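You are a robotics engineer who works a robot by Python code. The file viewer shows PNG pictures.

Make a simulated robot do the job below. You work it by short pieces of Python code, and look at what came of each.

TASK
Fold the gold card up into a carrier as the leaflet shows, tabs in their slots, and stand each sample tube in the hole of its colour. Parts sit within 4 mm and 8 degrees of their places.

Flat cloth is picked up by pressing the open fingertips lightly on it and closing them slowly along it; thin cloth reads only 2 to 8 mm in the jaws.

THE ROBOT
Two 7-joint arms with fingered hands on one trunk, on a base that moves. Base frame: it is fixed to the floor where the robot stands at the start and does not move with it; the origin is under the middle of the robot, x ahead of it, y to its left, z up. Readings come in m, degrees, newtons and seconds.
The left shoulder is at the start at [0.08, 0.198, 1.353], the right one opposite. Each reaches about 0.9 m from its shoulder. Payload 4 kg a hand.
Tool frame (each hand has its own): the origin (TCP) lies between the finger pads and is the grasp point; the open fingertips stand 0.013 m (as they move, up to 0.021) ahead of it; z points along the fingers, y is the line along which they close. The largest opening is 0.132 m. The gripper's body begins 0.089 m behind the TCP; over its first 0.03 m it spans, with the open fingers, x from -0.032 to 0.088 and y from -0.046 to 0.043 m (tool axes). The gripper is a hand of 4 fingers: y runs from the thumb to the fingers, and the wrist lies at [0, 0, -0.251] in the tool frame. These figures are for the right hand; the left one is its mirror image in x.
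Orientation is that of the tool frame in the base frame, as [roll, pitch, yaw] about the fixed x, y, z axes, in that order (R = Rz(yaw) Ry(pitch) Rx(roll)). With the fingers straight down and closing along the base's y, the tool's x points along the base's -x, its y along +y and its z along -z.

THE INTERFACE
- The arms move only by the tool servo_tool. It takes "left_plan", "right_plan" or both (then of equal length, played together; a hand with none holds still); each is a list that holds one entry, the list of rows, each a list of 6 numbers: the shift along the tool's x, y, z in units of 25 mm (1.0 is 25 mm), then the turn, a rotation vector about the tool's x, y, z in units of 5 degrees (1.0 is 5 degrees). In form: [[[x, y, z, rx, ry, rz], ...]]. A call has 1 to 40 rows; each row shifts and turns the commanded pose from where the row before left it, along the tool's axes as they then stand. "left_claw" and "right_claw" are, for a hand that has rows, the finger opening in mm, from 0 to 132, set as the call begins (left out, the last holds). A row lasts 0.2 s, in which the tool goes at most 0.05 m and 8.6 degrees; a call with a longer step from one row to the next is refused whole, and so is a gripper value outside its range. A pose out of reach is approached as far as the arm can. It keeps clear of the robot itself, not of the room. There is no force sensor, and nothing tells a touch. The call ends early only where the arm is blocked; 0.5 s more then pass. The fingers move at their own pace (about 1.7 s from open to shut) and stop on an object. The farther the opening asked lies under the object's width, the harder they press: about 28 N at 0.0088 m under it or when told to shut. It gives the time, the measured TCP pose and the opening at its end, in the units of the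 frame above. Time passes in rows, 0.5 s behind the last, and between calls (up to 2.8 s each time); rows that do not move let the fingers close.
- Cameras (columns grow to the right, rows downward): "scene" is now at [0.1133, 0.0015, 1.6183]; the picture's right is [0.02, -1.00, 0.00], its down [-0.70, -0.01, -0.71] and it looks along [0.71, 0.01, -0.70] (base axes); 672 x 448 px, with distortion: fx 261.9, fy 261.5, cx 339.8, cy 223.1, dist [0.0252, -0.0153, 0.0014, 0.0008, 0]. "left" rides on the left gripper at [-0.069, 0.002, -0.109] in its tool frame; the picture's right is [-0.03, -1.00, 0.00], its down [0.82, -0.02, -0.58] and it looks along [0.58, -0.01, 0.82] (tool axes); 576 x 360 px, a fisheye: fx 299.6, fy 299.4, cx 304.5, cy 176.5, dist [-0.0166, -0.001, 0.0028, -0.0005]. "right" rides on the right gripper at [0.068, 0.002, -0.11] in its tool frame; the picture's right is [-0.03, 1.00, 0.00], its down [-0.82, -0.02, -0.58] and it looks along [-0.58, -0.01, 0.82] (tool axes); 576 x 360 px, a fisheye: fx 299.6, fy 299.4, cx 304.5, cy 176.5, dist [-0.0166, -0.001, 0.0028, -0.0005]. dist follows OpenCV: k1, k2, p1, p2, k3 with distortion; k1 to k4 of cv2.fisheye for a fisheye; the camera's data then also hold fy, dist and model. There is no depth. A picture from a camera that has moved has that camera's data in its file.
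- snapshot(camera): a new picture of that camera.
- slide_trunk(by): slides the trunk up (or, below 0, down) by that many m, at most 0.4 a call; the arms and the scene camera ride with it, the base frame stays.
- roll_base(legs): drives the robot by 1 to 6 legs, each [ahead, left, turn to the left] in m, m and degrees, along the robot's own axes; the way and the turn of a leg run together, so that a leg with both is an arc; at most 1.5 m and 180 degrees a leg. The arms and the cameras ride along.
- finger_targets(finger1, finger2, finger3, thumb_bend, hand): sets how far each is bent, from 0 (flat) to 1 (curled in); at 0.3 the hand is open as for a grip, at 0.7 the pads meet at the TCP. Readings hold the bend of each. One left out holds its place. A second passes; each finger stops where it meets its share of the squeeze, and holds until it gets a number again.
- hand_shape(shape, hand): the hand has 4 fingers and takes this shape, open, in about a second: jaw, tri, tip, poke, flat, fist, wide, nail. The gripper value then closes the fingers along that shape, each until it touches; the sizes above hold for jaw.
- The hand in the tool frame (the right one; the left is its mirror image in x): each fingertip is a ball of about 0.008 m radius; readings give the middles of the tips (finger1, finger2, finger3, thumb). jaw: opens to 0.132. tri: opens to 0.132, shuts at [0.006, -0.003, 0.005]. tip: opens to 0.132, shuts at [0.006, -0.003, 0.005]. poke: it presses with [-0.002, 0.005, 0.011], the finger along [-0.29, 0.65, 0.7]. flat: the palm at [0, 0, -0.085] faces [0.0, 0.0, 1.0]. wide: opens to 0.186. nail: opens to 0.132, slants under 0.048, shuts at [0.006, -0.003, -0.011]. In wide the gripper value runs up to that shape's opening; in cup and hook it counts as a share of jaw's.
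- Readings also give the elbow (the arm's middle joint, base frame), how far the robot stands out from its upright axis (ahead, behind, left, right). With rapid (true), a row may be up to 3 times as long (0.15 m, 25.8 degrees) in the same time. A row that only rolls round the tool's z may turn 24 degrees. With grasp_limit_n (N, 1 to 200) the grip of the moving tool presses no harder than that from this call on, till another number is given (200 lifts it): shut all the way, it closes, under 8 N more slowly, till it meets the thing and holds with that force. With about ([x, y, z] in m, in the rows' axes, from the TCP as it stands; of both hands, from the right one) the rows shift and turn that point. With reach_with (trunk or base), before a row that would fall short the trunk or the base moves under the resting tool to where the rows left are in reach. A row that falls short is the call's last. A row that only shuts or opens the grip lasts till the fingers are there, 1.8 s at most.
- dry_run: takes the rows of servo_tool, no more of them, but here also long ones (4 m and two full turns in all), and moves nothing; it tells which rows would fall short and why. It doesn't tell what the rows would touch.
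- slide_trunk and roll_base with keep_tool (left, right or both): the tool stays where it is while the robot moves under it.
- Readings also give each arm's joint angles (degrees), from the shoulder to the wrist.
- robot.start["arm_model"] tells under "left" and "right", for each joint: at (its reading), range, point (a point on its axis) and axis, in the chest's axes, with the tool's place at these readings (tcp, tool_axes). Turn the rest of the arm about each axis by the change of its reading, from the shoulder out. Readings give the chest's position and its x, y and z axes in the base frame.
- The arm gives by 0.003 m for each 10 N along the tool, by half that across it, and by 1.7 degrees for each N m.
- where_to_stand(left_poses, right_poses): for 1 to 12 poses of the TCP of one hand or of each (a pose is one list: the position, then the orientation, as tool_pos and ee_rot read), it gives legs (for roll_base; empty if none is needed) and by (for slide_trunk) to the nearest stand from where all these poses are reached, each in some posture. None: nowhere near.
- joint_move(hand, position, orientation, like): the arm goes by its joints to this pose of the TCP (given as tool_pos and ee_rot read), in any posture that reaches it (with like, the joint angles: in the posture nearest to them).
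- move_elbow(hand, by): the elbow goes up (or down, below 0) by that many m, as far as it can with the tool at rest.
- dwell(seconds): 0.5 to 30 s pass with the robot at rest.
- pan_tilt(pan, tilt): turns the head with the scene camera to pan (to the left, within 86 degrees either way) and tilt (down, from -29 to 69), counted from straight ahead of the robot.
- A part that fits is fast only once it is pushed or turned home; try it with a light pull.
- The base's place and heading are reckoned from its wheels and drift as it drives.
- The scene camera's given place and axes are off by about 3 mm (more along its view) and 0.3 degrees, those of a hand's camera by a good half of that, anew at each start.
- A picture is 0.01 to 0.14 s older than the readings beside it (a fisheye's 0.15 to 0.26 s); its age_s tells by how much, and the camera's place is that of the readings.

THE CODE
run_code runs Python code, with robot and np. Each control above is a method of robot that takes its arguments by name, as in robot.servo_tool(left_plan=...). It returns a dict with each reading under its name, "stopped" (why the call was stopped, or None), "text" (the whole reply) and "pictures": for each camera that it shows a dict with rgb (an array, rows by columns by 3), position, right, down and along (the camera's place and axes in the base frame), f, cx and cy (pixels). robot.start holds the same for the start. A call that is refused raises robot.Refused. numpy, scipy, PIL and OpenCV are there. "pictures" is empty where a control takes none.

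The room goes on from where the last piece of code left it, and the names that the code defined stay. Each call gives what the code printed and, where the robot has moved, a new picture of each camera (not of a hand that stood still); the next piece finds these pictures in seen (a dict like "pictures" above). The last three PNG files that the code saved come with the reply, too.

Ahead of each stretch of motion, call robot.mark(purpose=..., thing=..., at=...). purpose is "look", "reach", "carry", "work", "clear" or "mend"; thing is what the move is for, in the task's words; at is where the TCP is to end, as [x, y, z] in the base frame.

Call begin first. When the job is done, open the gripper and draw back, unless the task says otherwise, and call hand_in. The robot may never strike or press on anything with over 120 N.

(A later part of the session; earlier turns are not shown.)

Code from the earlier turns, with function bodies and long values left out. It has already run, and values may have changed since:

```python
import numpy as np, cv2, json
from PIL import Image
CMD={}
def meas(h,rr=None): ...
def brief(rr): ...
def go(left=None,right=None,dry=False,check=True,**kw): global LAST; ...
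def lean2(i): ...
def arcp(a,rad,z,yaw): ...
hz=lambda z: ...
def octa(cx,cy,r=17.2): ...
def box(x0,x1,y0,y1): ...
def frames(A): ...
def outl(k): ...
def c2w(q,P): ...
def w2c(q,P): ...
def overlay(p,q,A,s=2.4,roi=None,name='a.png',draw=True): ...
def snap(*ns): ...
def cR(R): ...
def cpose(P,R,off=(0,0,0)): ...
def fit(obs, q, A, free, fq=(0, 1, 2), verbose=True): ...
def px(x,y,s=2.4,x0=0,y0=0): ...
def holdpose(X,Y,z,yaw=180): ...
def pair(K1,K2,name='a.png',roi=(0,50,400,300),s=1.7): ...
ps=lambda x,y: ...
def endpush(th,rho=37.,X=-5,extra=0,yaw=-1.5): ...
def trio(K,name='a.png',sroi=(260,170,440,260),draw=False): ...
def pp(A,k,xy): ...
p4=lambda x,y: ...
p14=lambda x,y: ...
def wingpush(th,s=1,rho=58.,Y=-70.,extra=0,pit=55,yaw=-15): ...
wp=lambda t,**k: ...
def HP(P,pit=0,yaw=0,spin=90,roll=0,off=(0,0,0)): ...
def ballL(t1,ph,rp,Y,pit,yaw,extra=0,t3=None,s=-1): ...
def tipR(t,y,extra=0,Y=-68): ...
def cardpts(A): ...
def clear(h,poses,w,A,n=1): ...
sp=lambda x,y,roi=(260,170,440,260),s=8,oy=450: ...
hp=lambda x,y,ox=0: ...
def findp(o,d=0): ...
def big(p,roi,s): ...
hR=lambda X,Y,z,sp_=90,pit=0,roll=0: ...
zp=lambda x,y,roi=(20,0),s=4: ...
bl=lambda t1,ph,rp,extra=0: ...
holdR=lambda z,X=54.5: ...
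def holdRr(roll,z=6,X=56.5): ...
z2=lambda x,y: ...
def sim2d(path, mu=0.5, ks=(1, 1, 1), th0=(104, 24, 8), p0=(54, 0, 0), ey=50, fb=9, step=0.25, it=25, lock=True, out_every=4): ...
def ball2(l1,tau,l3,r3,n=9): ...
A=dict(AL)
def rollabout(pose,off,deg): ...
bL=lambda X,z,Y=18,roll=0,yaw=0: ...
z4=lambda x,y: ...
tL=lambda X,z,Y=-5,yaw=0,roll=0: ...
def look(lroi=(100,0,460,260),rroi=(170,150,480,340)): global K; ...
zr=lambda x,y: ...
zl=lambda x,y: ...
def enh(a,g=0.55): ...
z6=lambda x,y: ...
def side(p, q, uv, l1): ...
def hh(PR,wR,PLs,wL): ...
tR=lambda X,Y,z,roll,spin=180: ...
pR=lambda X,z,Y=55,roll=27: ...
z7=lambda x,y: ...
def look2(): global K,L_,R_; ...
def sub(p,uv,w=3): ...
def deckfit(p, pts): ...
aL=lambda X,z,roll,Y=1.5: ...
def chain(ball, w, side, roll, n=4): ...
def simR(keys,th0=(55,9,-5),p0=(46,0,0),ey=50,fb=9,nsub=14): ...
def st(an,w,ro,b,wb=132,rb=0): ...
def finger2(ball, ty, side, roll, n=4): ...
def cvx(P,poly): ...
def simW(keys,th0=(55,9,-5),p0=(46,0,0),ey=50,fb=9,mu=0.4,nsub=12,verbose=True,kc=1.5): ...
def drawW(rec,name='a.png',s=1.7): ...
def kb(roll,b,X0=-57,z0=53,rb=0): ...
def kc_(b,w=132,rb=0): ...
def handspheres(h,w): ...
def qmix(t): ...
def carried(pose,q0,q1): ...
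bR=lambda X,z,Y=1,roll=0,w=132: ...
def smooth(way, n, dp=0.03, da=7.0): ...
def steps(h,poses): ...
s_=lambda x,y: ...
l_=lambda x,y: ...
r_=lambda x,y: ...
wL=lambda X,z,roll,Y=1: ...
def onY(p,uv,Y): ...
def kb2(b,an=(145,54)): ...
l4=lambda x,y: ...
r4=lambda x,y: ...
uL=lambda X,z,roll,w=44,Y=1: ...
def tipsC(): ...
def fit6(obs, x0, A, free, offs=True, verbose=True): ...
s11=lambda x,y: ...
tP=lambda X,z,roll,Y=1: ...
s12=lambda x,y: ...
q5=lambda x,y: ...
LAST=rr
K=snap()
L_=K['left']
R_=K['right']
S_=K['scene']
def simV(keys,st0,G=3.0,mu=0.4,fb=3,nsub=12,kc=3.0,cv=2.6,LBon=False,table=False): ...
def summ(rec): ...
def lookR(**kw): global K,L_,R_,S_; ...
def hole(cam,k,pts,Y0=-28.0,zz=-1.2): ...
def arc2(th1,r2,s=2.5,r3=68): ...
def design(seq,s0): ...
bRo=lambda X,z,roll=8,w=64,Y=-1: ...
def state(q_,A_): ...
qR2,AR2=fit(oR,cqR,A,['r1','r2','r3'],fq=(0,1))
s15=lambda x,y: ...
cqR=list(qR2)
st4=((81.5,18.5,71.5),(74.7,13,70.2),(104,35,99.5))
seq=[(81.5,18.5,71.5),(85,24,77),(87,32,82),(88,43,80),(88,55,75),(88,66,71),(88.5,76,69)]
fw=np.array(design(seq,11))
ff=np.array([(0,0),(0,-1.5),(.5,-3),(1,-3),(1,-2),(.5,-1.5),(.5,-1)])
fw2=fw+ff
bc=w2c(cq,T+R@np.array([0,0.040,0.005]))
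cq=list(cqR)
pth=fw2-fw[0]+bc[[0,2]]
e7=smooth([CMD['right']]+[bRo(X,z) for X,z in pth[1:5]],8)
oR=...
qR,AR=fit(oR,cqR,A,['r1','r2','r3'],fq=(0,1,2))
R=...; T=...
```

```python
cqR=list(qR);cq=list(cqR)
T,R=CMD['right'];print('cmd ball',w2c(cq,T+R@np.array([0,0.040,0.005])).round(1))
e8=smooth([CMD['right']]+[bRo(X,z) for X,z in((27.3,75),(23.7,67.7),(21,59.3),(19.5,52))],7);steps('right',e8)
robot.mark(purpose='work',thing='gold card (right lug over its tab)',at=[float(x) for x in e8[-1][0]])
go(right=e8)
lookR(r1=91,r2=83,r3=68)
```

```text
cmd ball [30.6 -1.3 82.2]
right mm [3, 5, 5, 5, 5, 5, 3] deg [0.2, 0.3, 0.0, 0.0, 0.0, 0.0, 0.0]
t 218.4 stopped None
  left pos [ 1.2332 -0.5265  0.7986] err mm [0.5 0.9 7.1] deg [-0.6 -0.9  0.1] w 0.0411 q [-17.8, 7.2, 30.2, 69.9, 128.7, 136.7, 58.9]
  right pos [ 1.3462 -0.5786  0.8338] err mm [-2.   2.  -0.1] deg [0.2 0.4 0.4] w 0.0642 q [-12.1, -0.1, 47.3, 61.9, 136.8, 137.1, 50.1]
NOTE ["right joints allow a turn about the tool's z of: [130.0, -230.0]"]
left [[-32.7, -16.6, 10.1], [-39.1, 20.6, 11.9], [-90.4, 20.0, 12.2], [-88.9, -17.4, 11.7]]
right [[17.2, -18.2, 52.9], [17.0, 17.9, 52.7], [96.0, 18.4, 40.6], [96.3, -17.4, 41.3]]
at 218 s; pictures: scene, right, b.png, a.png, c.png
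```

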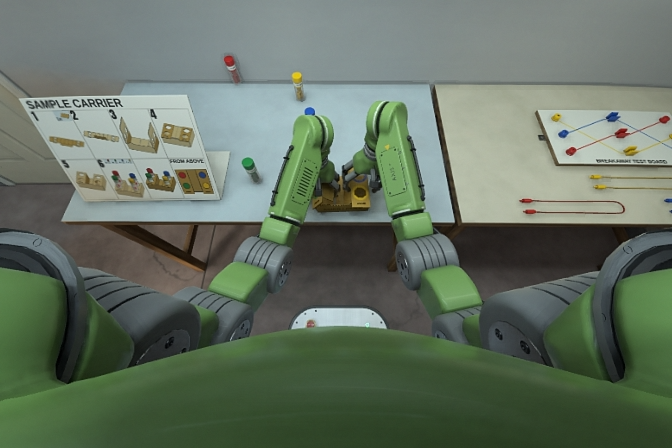

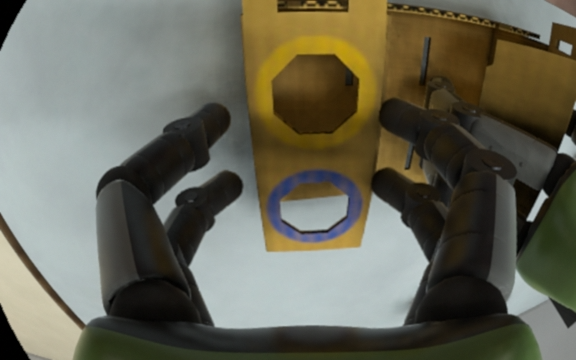

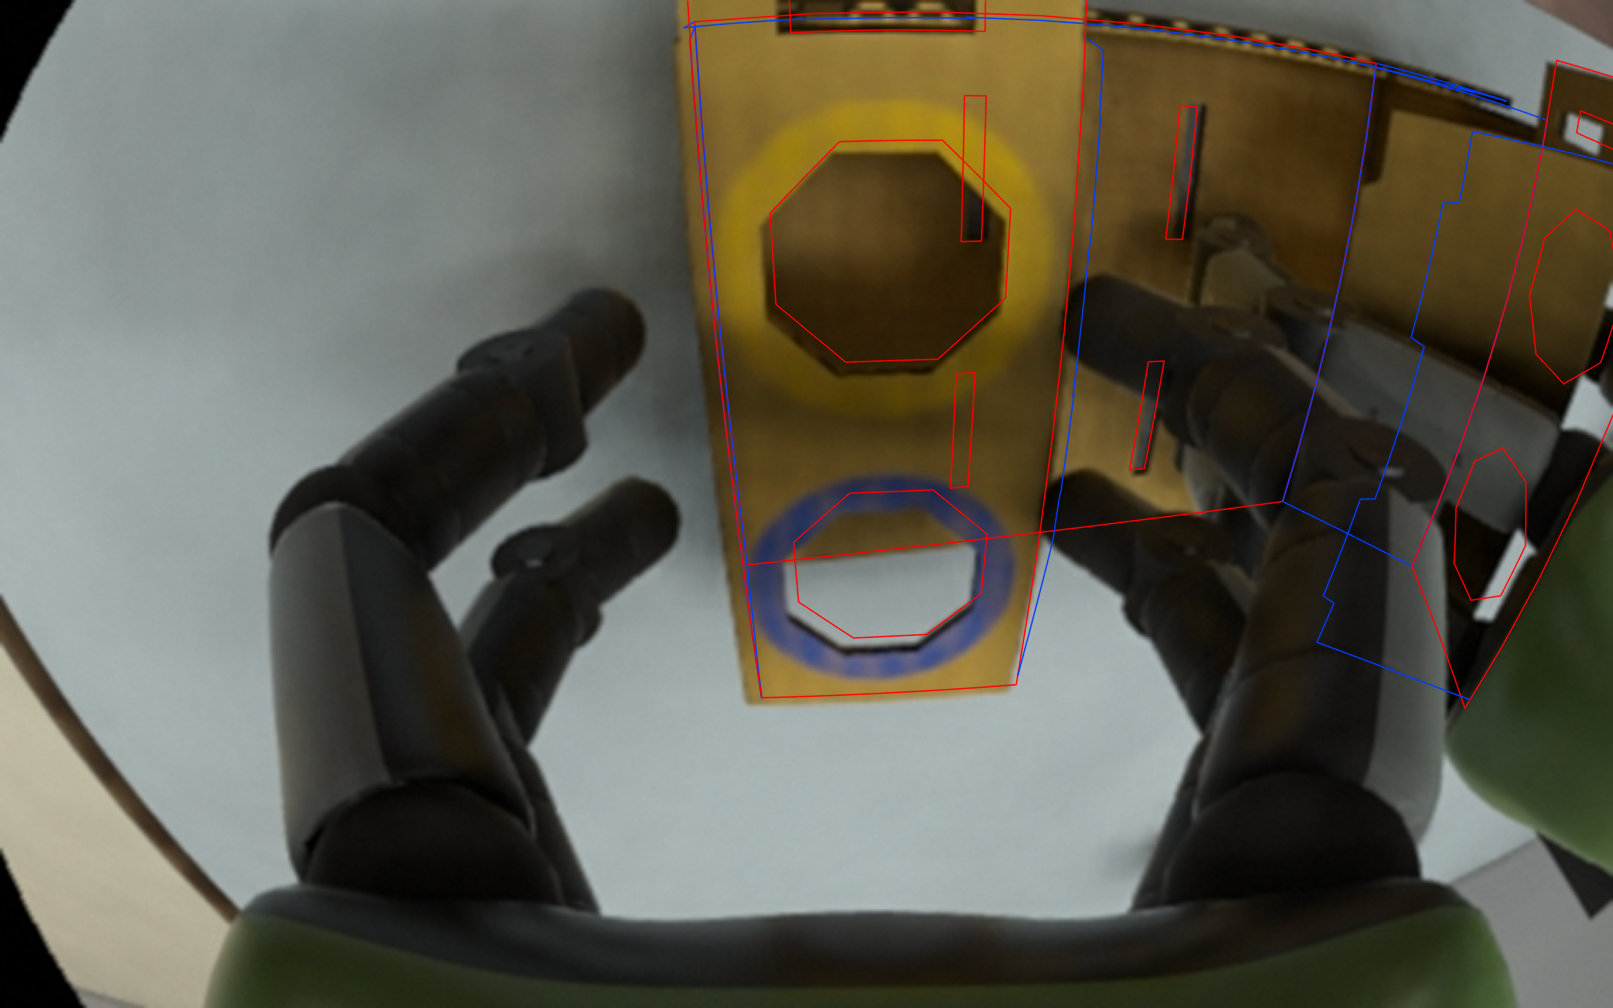

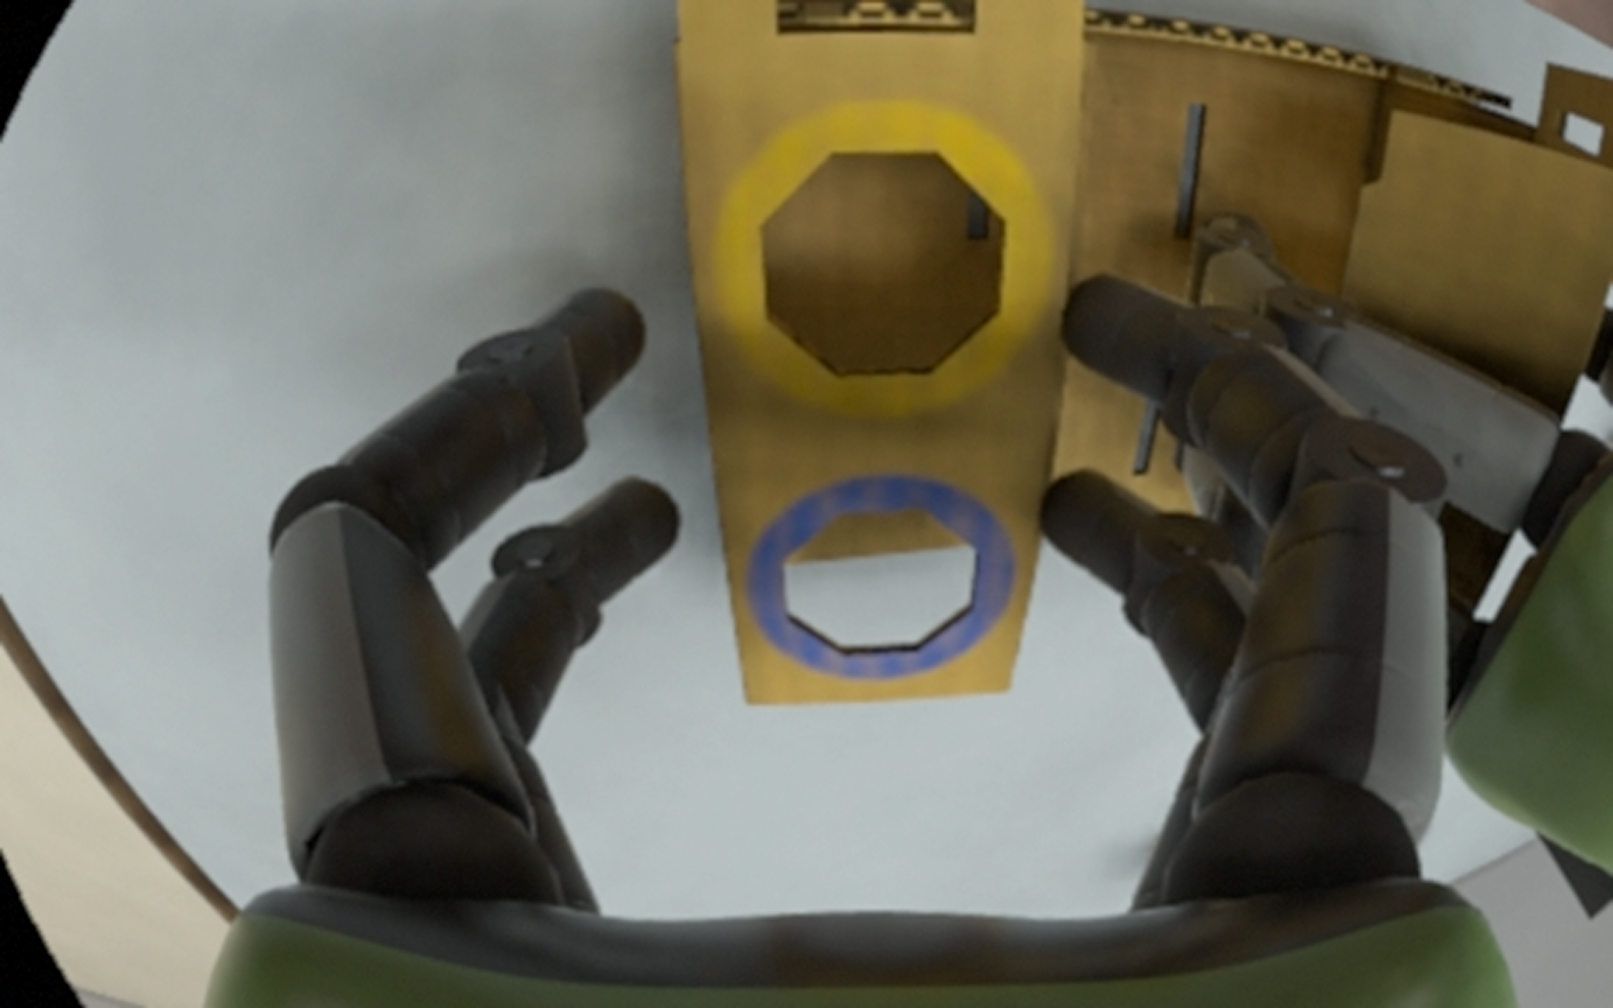

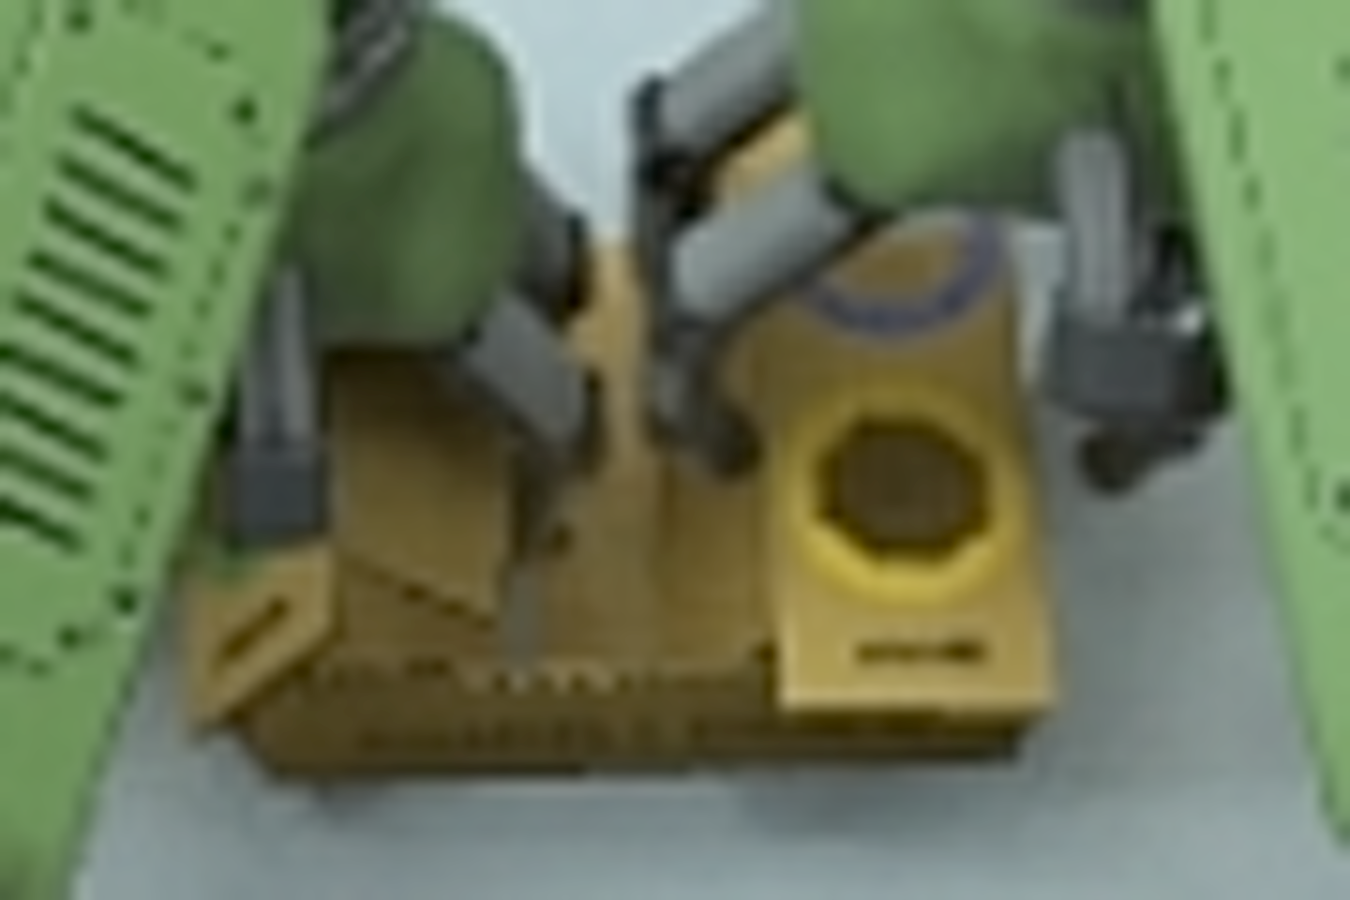

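```python
oR=hole(R_,'r2',dict(fl=(832,152),fr=(940,152),rf=(1005,224),rb=(1001,314),br=(932,376),bl=(838,376),lf=(761,228),lb=(765,316)))+[(R_,'r2',(54.7,63.5,-1.2),l_(1009,690)),(R_,'r2',(-1,63.5,-1.2),l_(748,704)),(R_,'e',(43,-77,0),l_(1511,102)),(R_,'r2',(13.5,-62.3,-1.2),l_(777,34)),(R_,'r2',(39.5,-62.3,-1.2),l_(975,34)),(R_,'base',(24,-15.5,1.2),l_(978,238)),(R_,'base',(-24,-46.5,1.2),l_(1198,104)),(R_,'base',(-24,-15.5,1.2),l_(1182,238)),(R_,'base',(-24,46.5,1.2),l_(1139,474))]
qR,AR=fit(oR,cqR,A,['r1','r2'],fq=(0,1,2));state(qR,AR)
cqR=list(qR);cq=list(cqR)
T,R=CMD['right'];print('cmd ball',w2c(cq,T+R@np.array([0,0.040,0.005])).round(1))
```

```text
[0.872  0.0945 2.762  0.7825] {'e': 89.0, 'r1': 87.6, 'r2': 84.9, 'r3': 68.0, 'l1': 55.0, 'l2': 57.0, 'l3': 105.0} res [[-0.5, 0.7], [-1.9, 0.2], [-0.3, -0.7], [-0.7, -0.4], [-0.7, -0.8], [-0.3, -0.2], [-0.1, -0.9], [0.7, 0.4], [2.5, 1.4], [0.4, -0.8], [-0.4, 0.2], [1.2, 0.1], [1.3, -0.4], [0.2, 1.5], [-0.6, 1.2], [-0.4, 1.0], [1.2, -1.1]]
pts [[78.8, 44.3], [25.6, 51.3], [2.7, 10.8]] ball [18.4 52.8] [97.5 40.9] s 2.2 n 7.0 alpha 168.0
cmd ball [20.8 -1.  52. ]
at 218 s; pictures: none, as the robot has not moved
```

```python
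e9=smooth([CMD['right']]+[bRo(X,z,roll=r) for X,z,r in((18.3,45.5,7),(16.3,39,5.5),(14.5,30,4),(14.3,24,3))],7);steps('right',e9)
robot.mark(purpose='work',thing='gold card (right inner wall down)',at=[float(x) for x in e9[-1][0]])
go(right=e9)
lookR(r1=90,r2=88,r3=80)
```

```text
right mm [2, 4, 4, 4, 4, 4, 2] deg [0.3, 0.7, 1.0, 0.9, 0.8, 0.8, 0.4]
t 220.3 stopped None
  left pos [ 1.2307 -0.5263  0.7991] err mm [-2.   1.1  7.6] deg [-0.8 -1.5  0. ] w 0.0408 q [-17.4, 7.1, 30.1, 70.1, 129.2, 136.6, 58.7]
  right pos [ 1.3437 -0.5768  0.8075] err mm [ 1.6  1.2 -1.9] deg [0.3 0.6 0.5] w 0.0637 q [-15.3, 1.5, 43.6, 60.7, 134.9, 132.7, 54.6]
NOTE ["right joints allow a turn about the tool's z of: [120.0, -240.0]"]
left [[-34.3, -16.7, 10.2], [-40.4, 19.0, 12.4], [-91.4, 19.0, 12.5], [-89.9, -18.4, 12.0]]
right [[15.7, -17.7, 21.9], [15.3, 17.8, 21.6], [95.0, 19.2, 17.5], [95.3, -16.6, 18.2]]
at 220 s; pictures: scene, right, b.png, a.png, c.png
```

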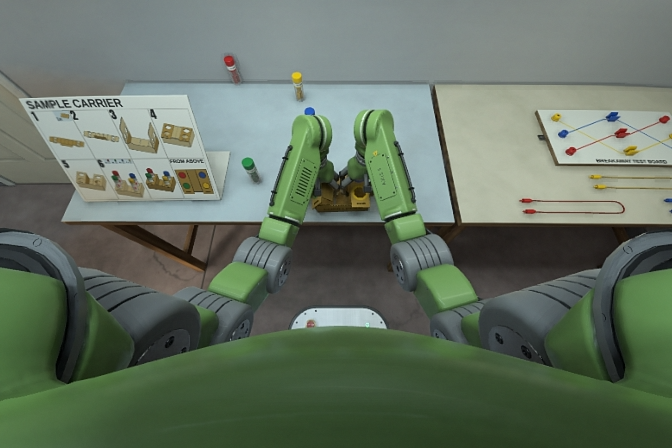

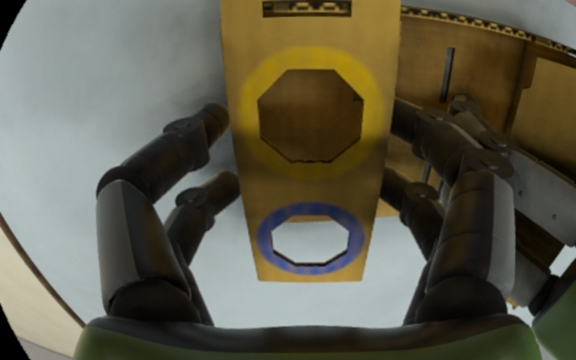

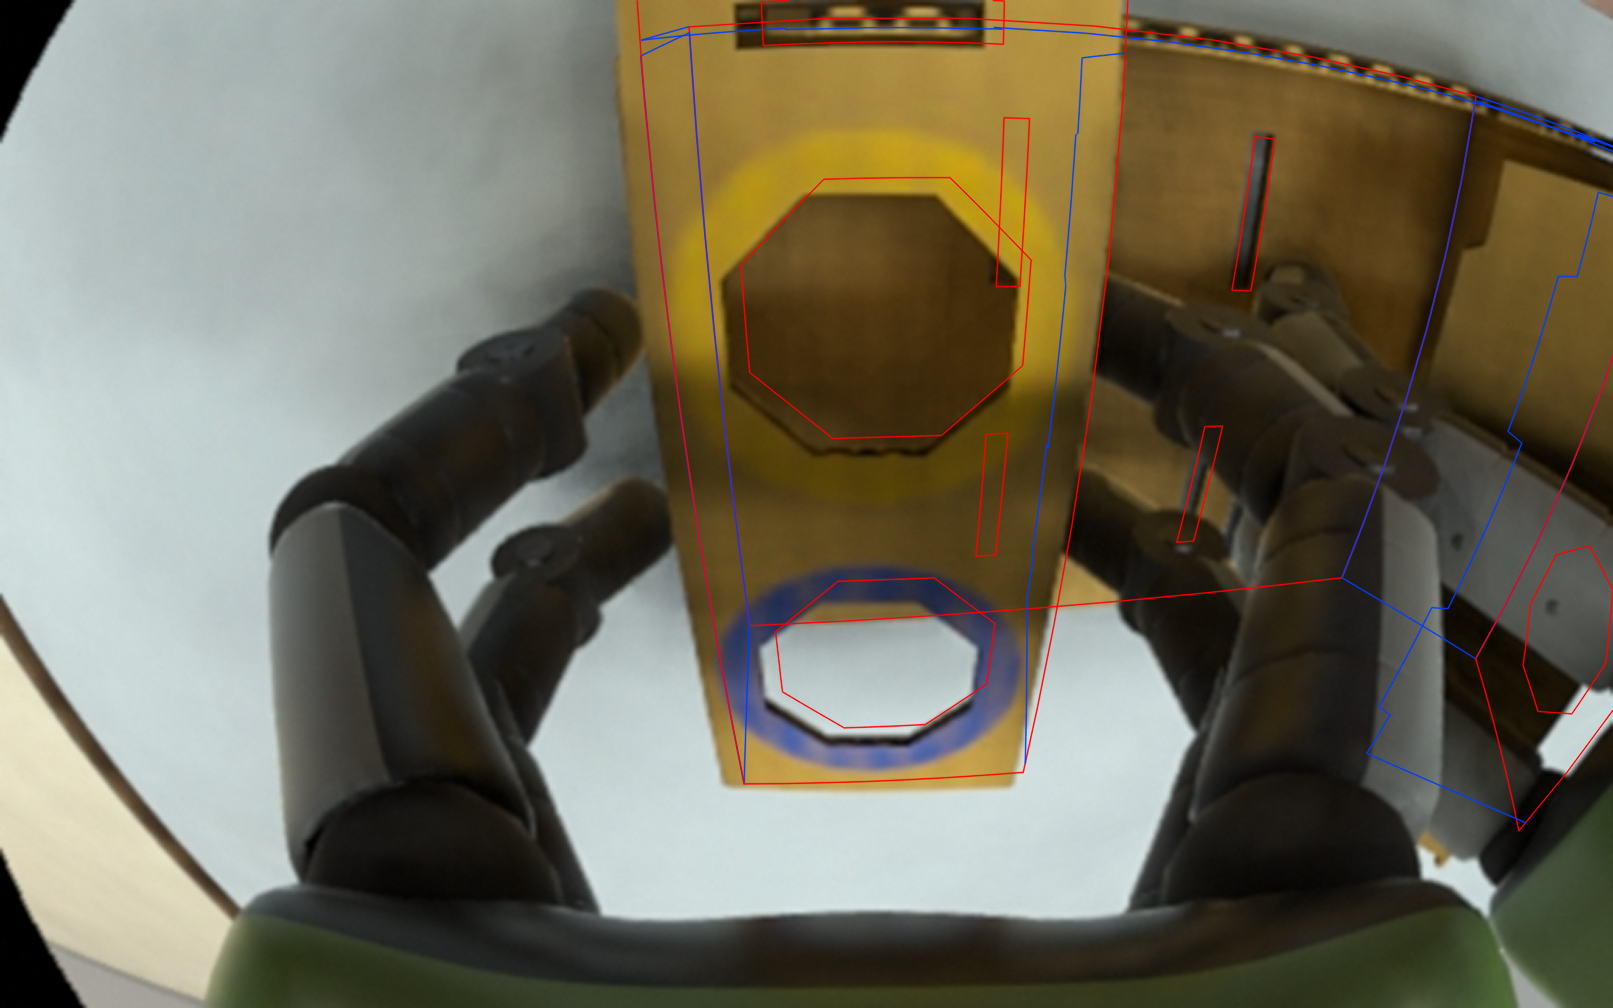

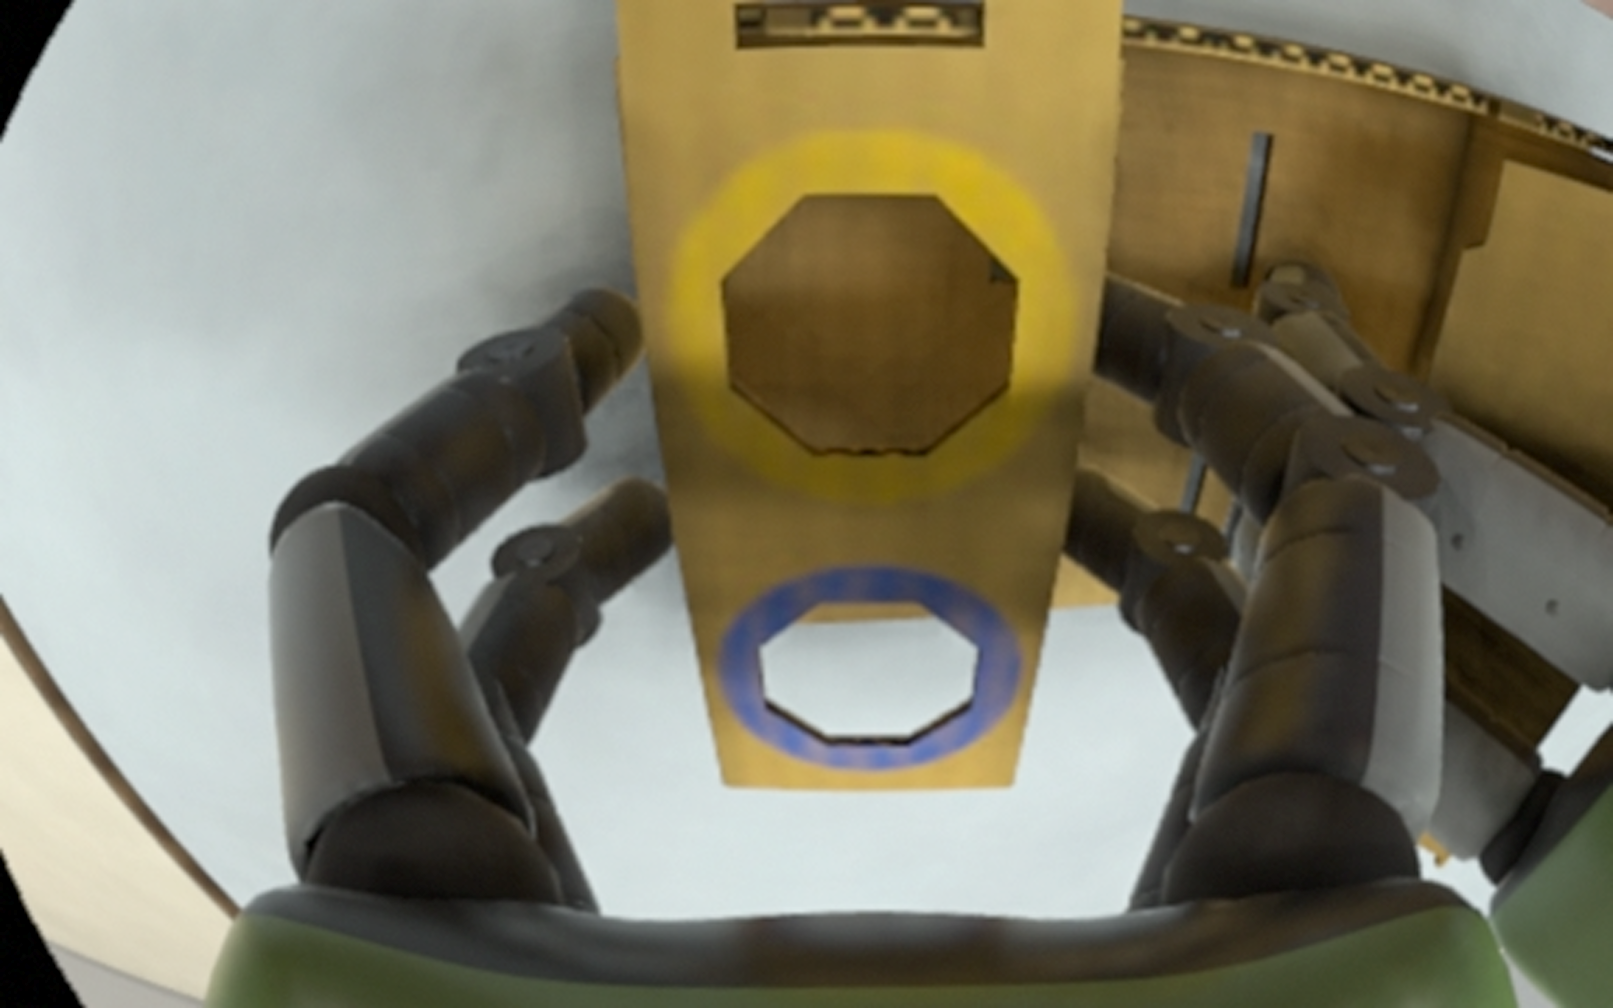

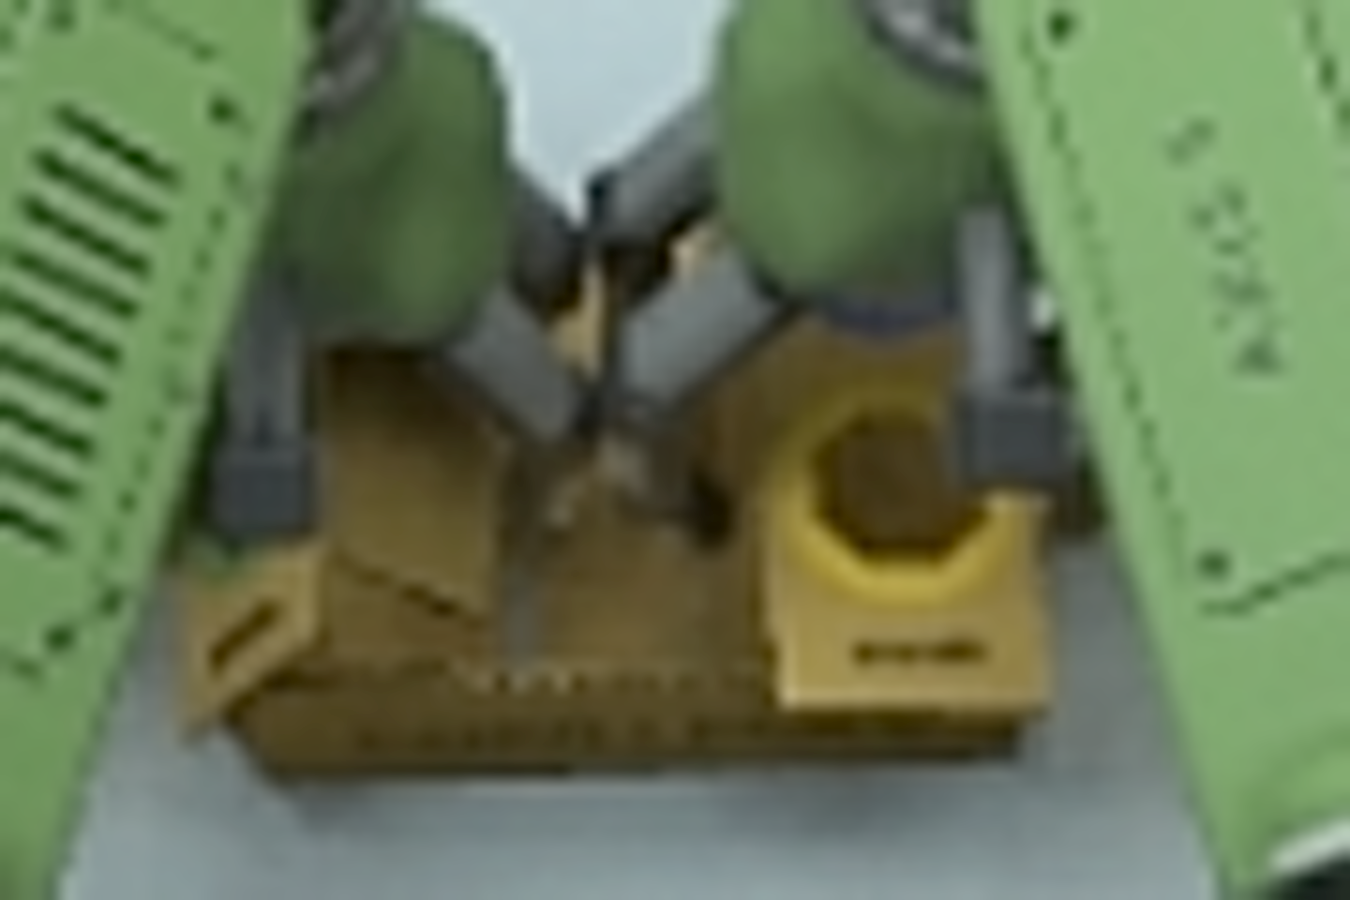

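```python
oR=hole(R_,'r2',dict(fl=(805,194),fr=(937,195),rf=(1019,281),rb=(1012,387),br=(927,456),bl=(817,456),lf=(721,286),lb=(729,388)))+[(R_,'r2',(54.7,63.5,-1.2),l_(1013,786)),(R_,'r2',(-1,63.5,-1.2),l_(723,786)),(R_,'r2',(13.5,-62.3,-1.2),l_(735,49)),(R_,'r2',(39.5,-62.3,-1.2),l_(984,46)),(R_,'base',(-24,-46.5,1.2),l_(1264,133)),(R_,'base',(-24,-15.5,1.2),l_(1240,287)),(R_,'base',(26.2,-15.5,1.2),l_(991,283))]
qR,AR=fit(oR,cqR,A,['r1','r2'],fq=(0,1,2));state(qR,AR)
hh([meas('right')],64,[meas('left')],50)
Image.fromarray(enh(big(L_,(0,0,300,300),4),.55)).save('a.png')
```

```text
[0.873  0.0942 2.9771 0.7825] {'e': 89.0, 'r1': 88.6, 'r2': 86.4, 'r3': 80.0, 'l1': 55.0, 'l2': 57.0, 'l3': 105.0} res [[-0.7, 0.5], [-1.9, -0.4], [-0.6, -0.6], [-0.9, -0.1], [-0.3, -0.1], [-0.3, 0.1], [-0.1, -1.5], [0.8, 0.2], [3.1, 0.8], [1.9, 0.7], [1.5, -0.3], [1.0, -0.6], [-0.4, 0.9], [-0.0, 1.0], [0.3, 1.4]]
pts [[78.1, 44.3], [24.6, 49.0], [12.6, 4.1]] ball [14.6 21.7] [94.2 17.9] s 28.9 n 2.6 alpha -110.0
0:f2.7/f2.8 12
at 220 s; pictures: a.png
```

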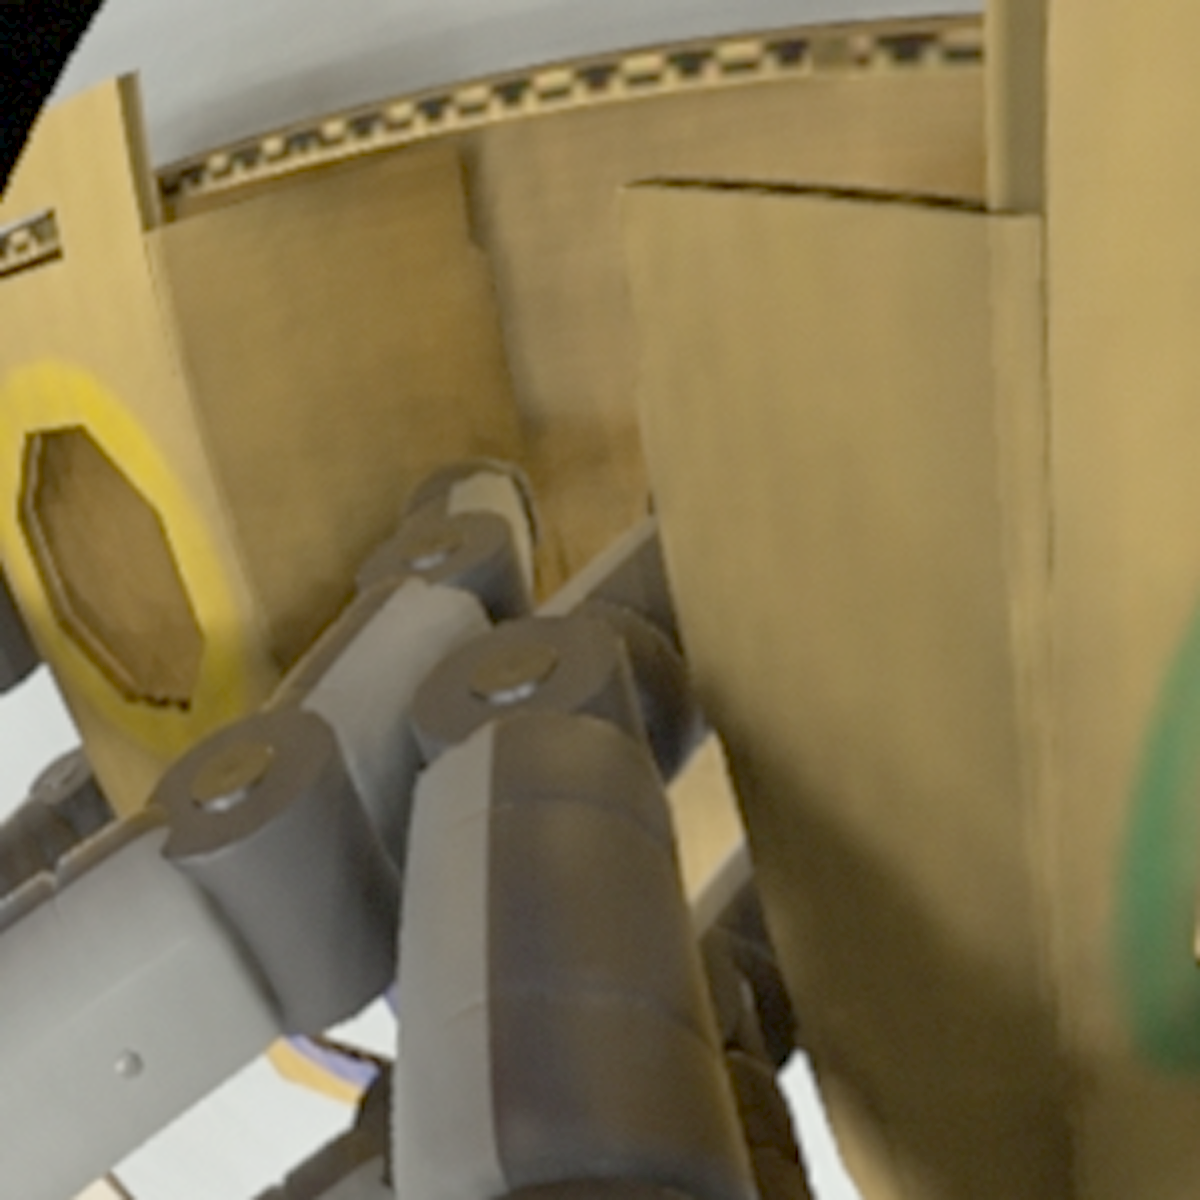

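```python
def fitInnerL(top,bot,tab,lug,q0,A0):
    o=[(L_,'r3',(0,-62.5,-1.2),l4(*top)),(L_,'r3',(43.5,-58,-1.2),l4(*bot)),(L_,'r3',(46.5,-44,-1.2),l4(*tab)),(L_,'r2',(54.7,-77,-1.2),l4(*lug))]
    q,A_=fit(o,q0,A0,['r3'],fq=(0,1));print('tip',pp(A_,'r3',(46.5,0)).round(1),'dir',A_['r1']+A_['r2']+A_['r3']);return q,A_
q_,A_=fitInnerL((147,235),(457,147),(480,250),(118,77),qR,AR)
a=overlay(L_,q_,A_,s=5,roi=(0,0,200,160),name=None);Image.fromarray(np.hstack([enh(a,.6),enh(big(L_,(0,0,200,160),5),.55)])).save('a.png')
```

```text
[0.8711 0.0967 2.9771 0.7825] {'e': 89.0, 'r1': 88.6, 'r2': 86.4, 'r3': 88.2, 'l1': 55.0, 'l2': 57.0, 'l3': 105.0} res [[0.5, -1.3], [-0.8, 1.2], [1.8, 2.5], [-1.7, -0.6]]
tip [[19.1  0.   2.8]] dir 263.208345982352
at 220 s; pictures: a.png
```

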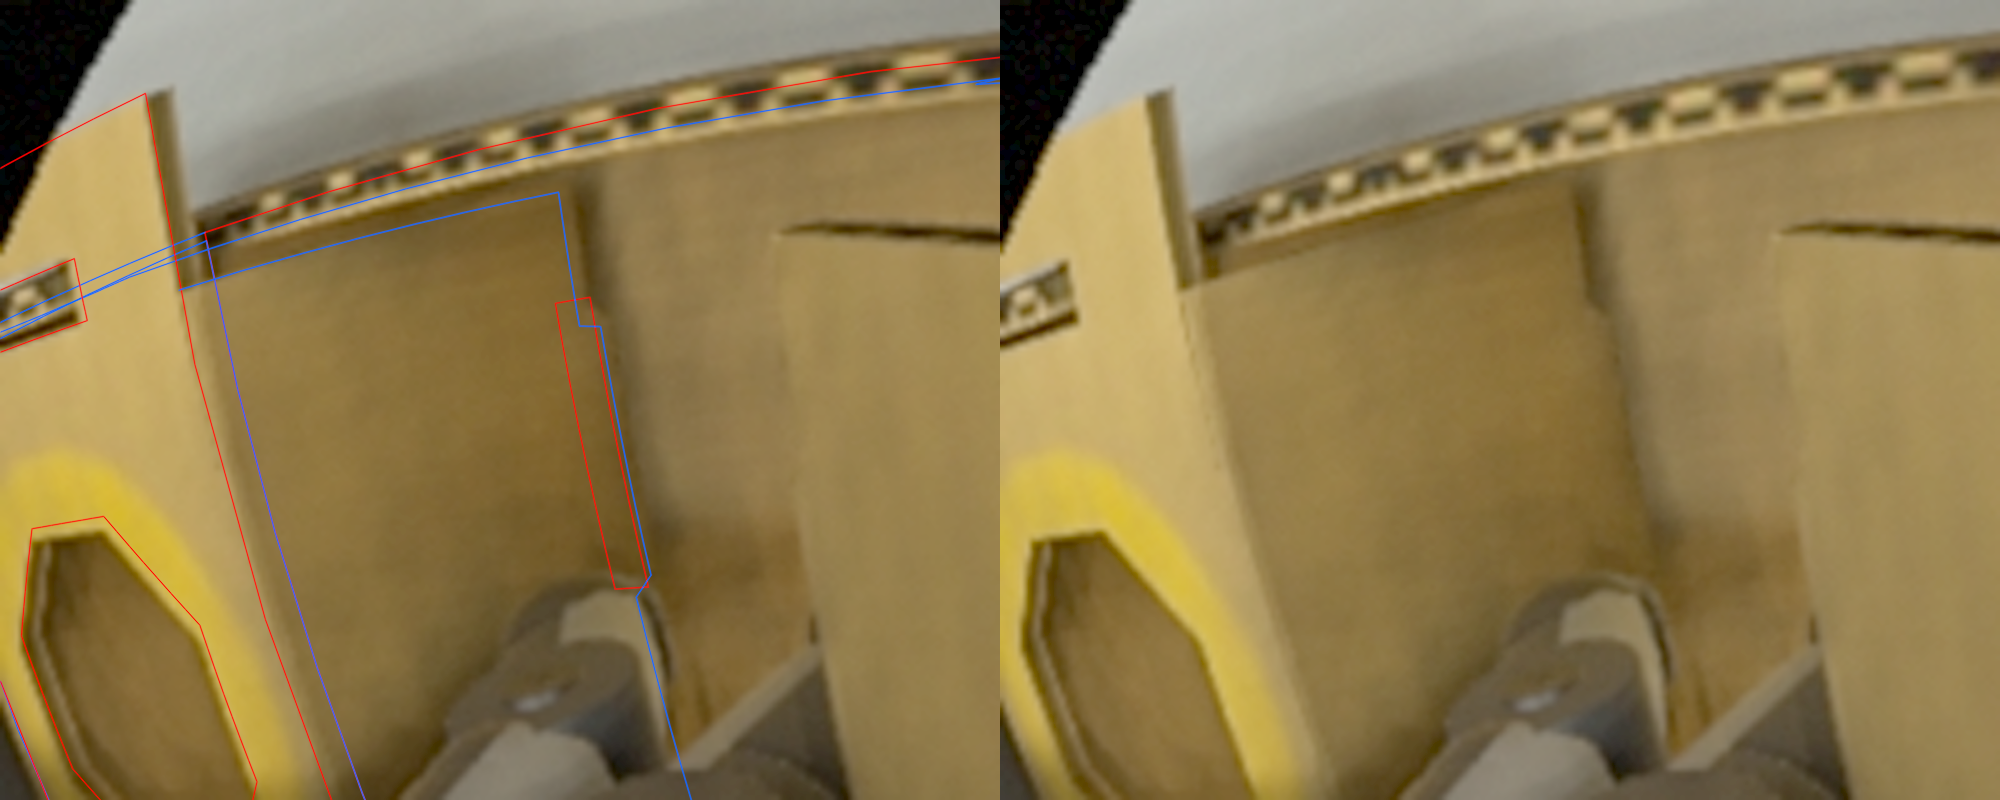

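```python
cqR=list(qR);cq=list(cqR)
robot.mark(purpose='work',thing='gold card (right inner wall, tabs into their slots)',at=[float(x) for x in CMD['right'][0]])
rr=robot.finger_targets(finger1=0.535,finger2=0.535,finger3=0.557,thumb_bend=0.557,hand='right');LAST=rr;brief(rr);print(LAST['right_fingertips'])
def lookB(**kw):
    global K,L_,R_,S_
    K=snap();L_=K['left'];R_=K['right'];S_=K['scene'];A.update(kw);tipsC()
    Image.fromarray(enh(big(R_,(0,0,576,360),2.8),.7)).save('a.png');Image.fromarray(enh(big(L_,(0,0,300,240),4),.55)).save('b.png')
lookB()
```

```text
t 221.3 stopped None
  left pos [ 1.2324 -0.5265  0.7974] err mm [-0.3  0.9  5.9] deg [-0.7 -1.1  0. ] w 0.041 q [-17.6, 7.1, 30.2, 69.9, 128.8, 136.7, 58.8]
  right pos [ 1.3428 -0.5774  0.808 ] err mm [ 0.7  0.6 -1.4] deg [0.2 0.1 0.4] w 0.053 q [-15.6, 1.5, 43.6, 60.6, 134.4, 132.7, 54.7]
[[0.0187, 0.0354, 0.0052], [-0.0178, 0.0365, 0.0055], [-0.0175, -0.0329, 0.005], [0.0181, -0.0323, 0.0052]]
left [[-33.2, -15.8, 9.0], [-39.6, 20.1, 10.5], [-90.6, 20.3, 10.9], [-89.3, -17.1, 10.5]]
right [[18.4, -18.7, 22.3], [17.1, 17.8, 22.1], [86.5, 17.7, 18.7], [86.0, -17.9, 18.5]]
at 222 s; pictures: scene, right, a.png, b.png
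```

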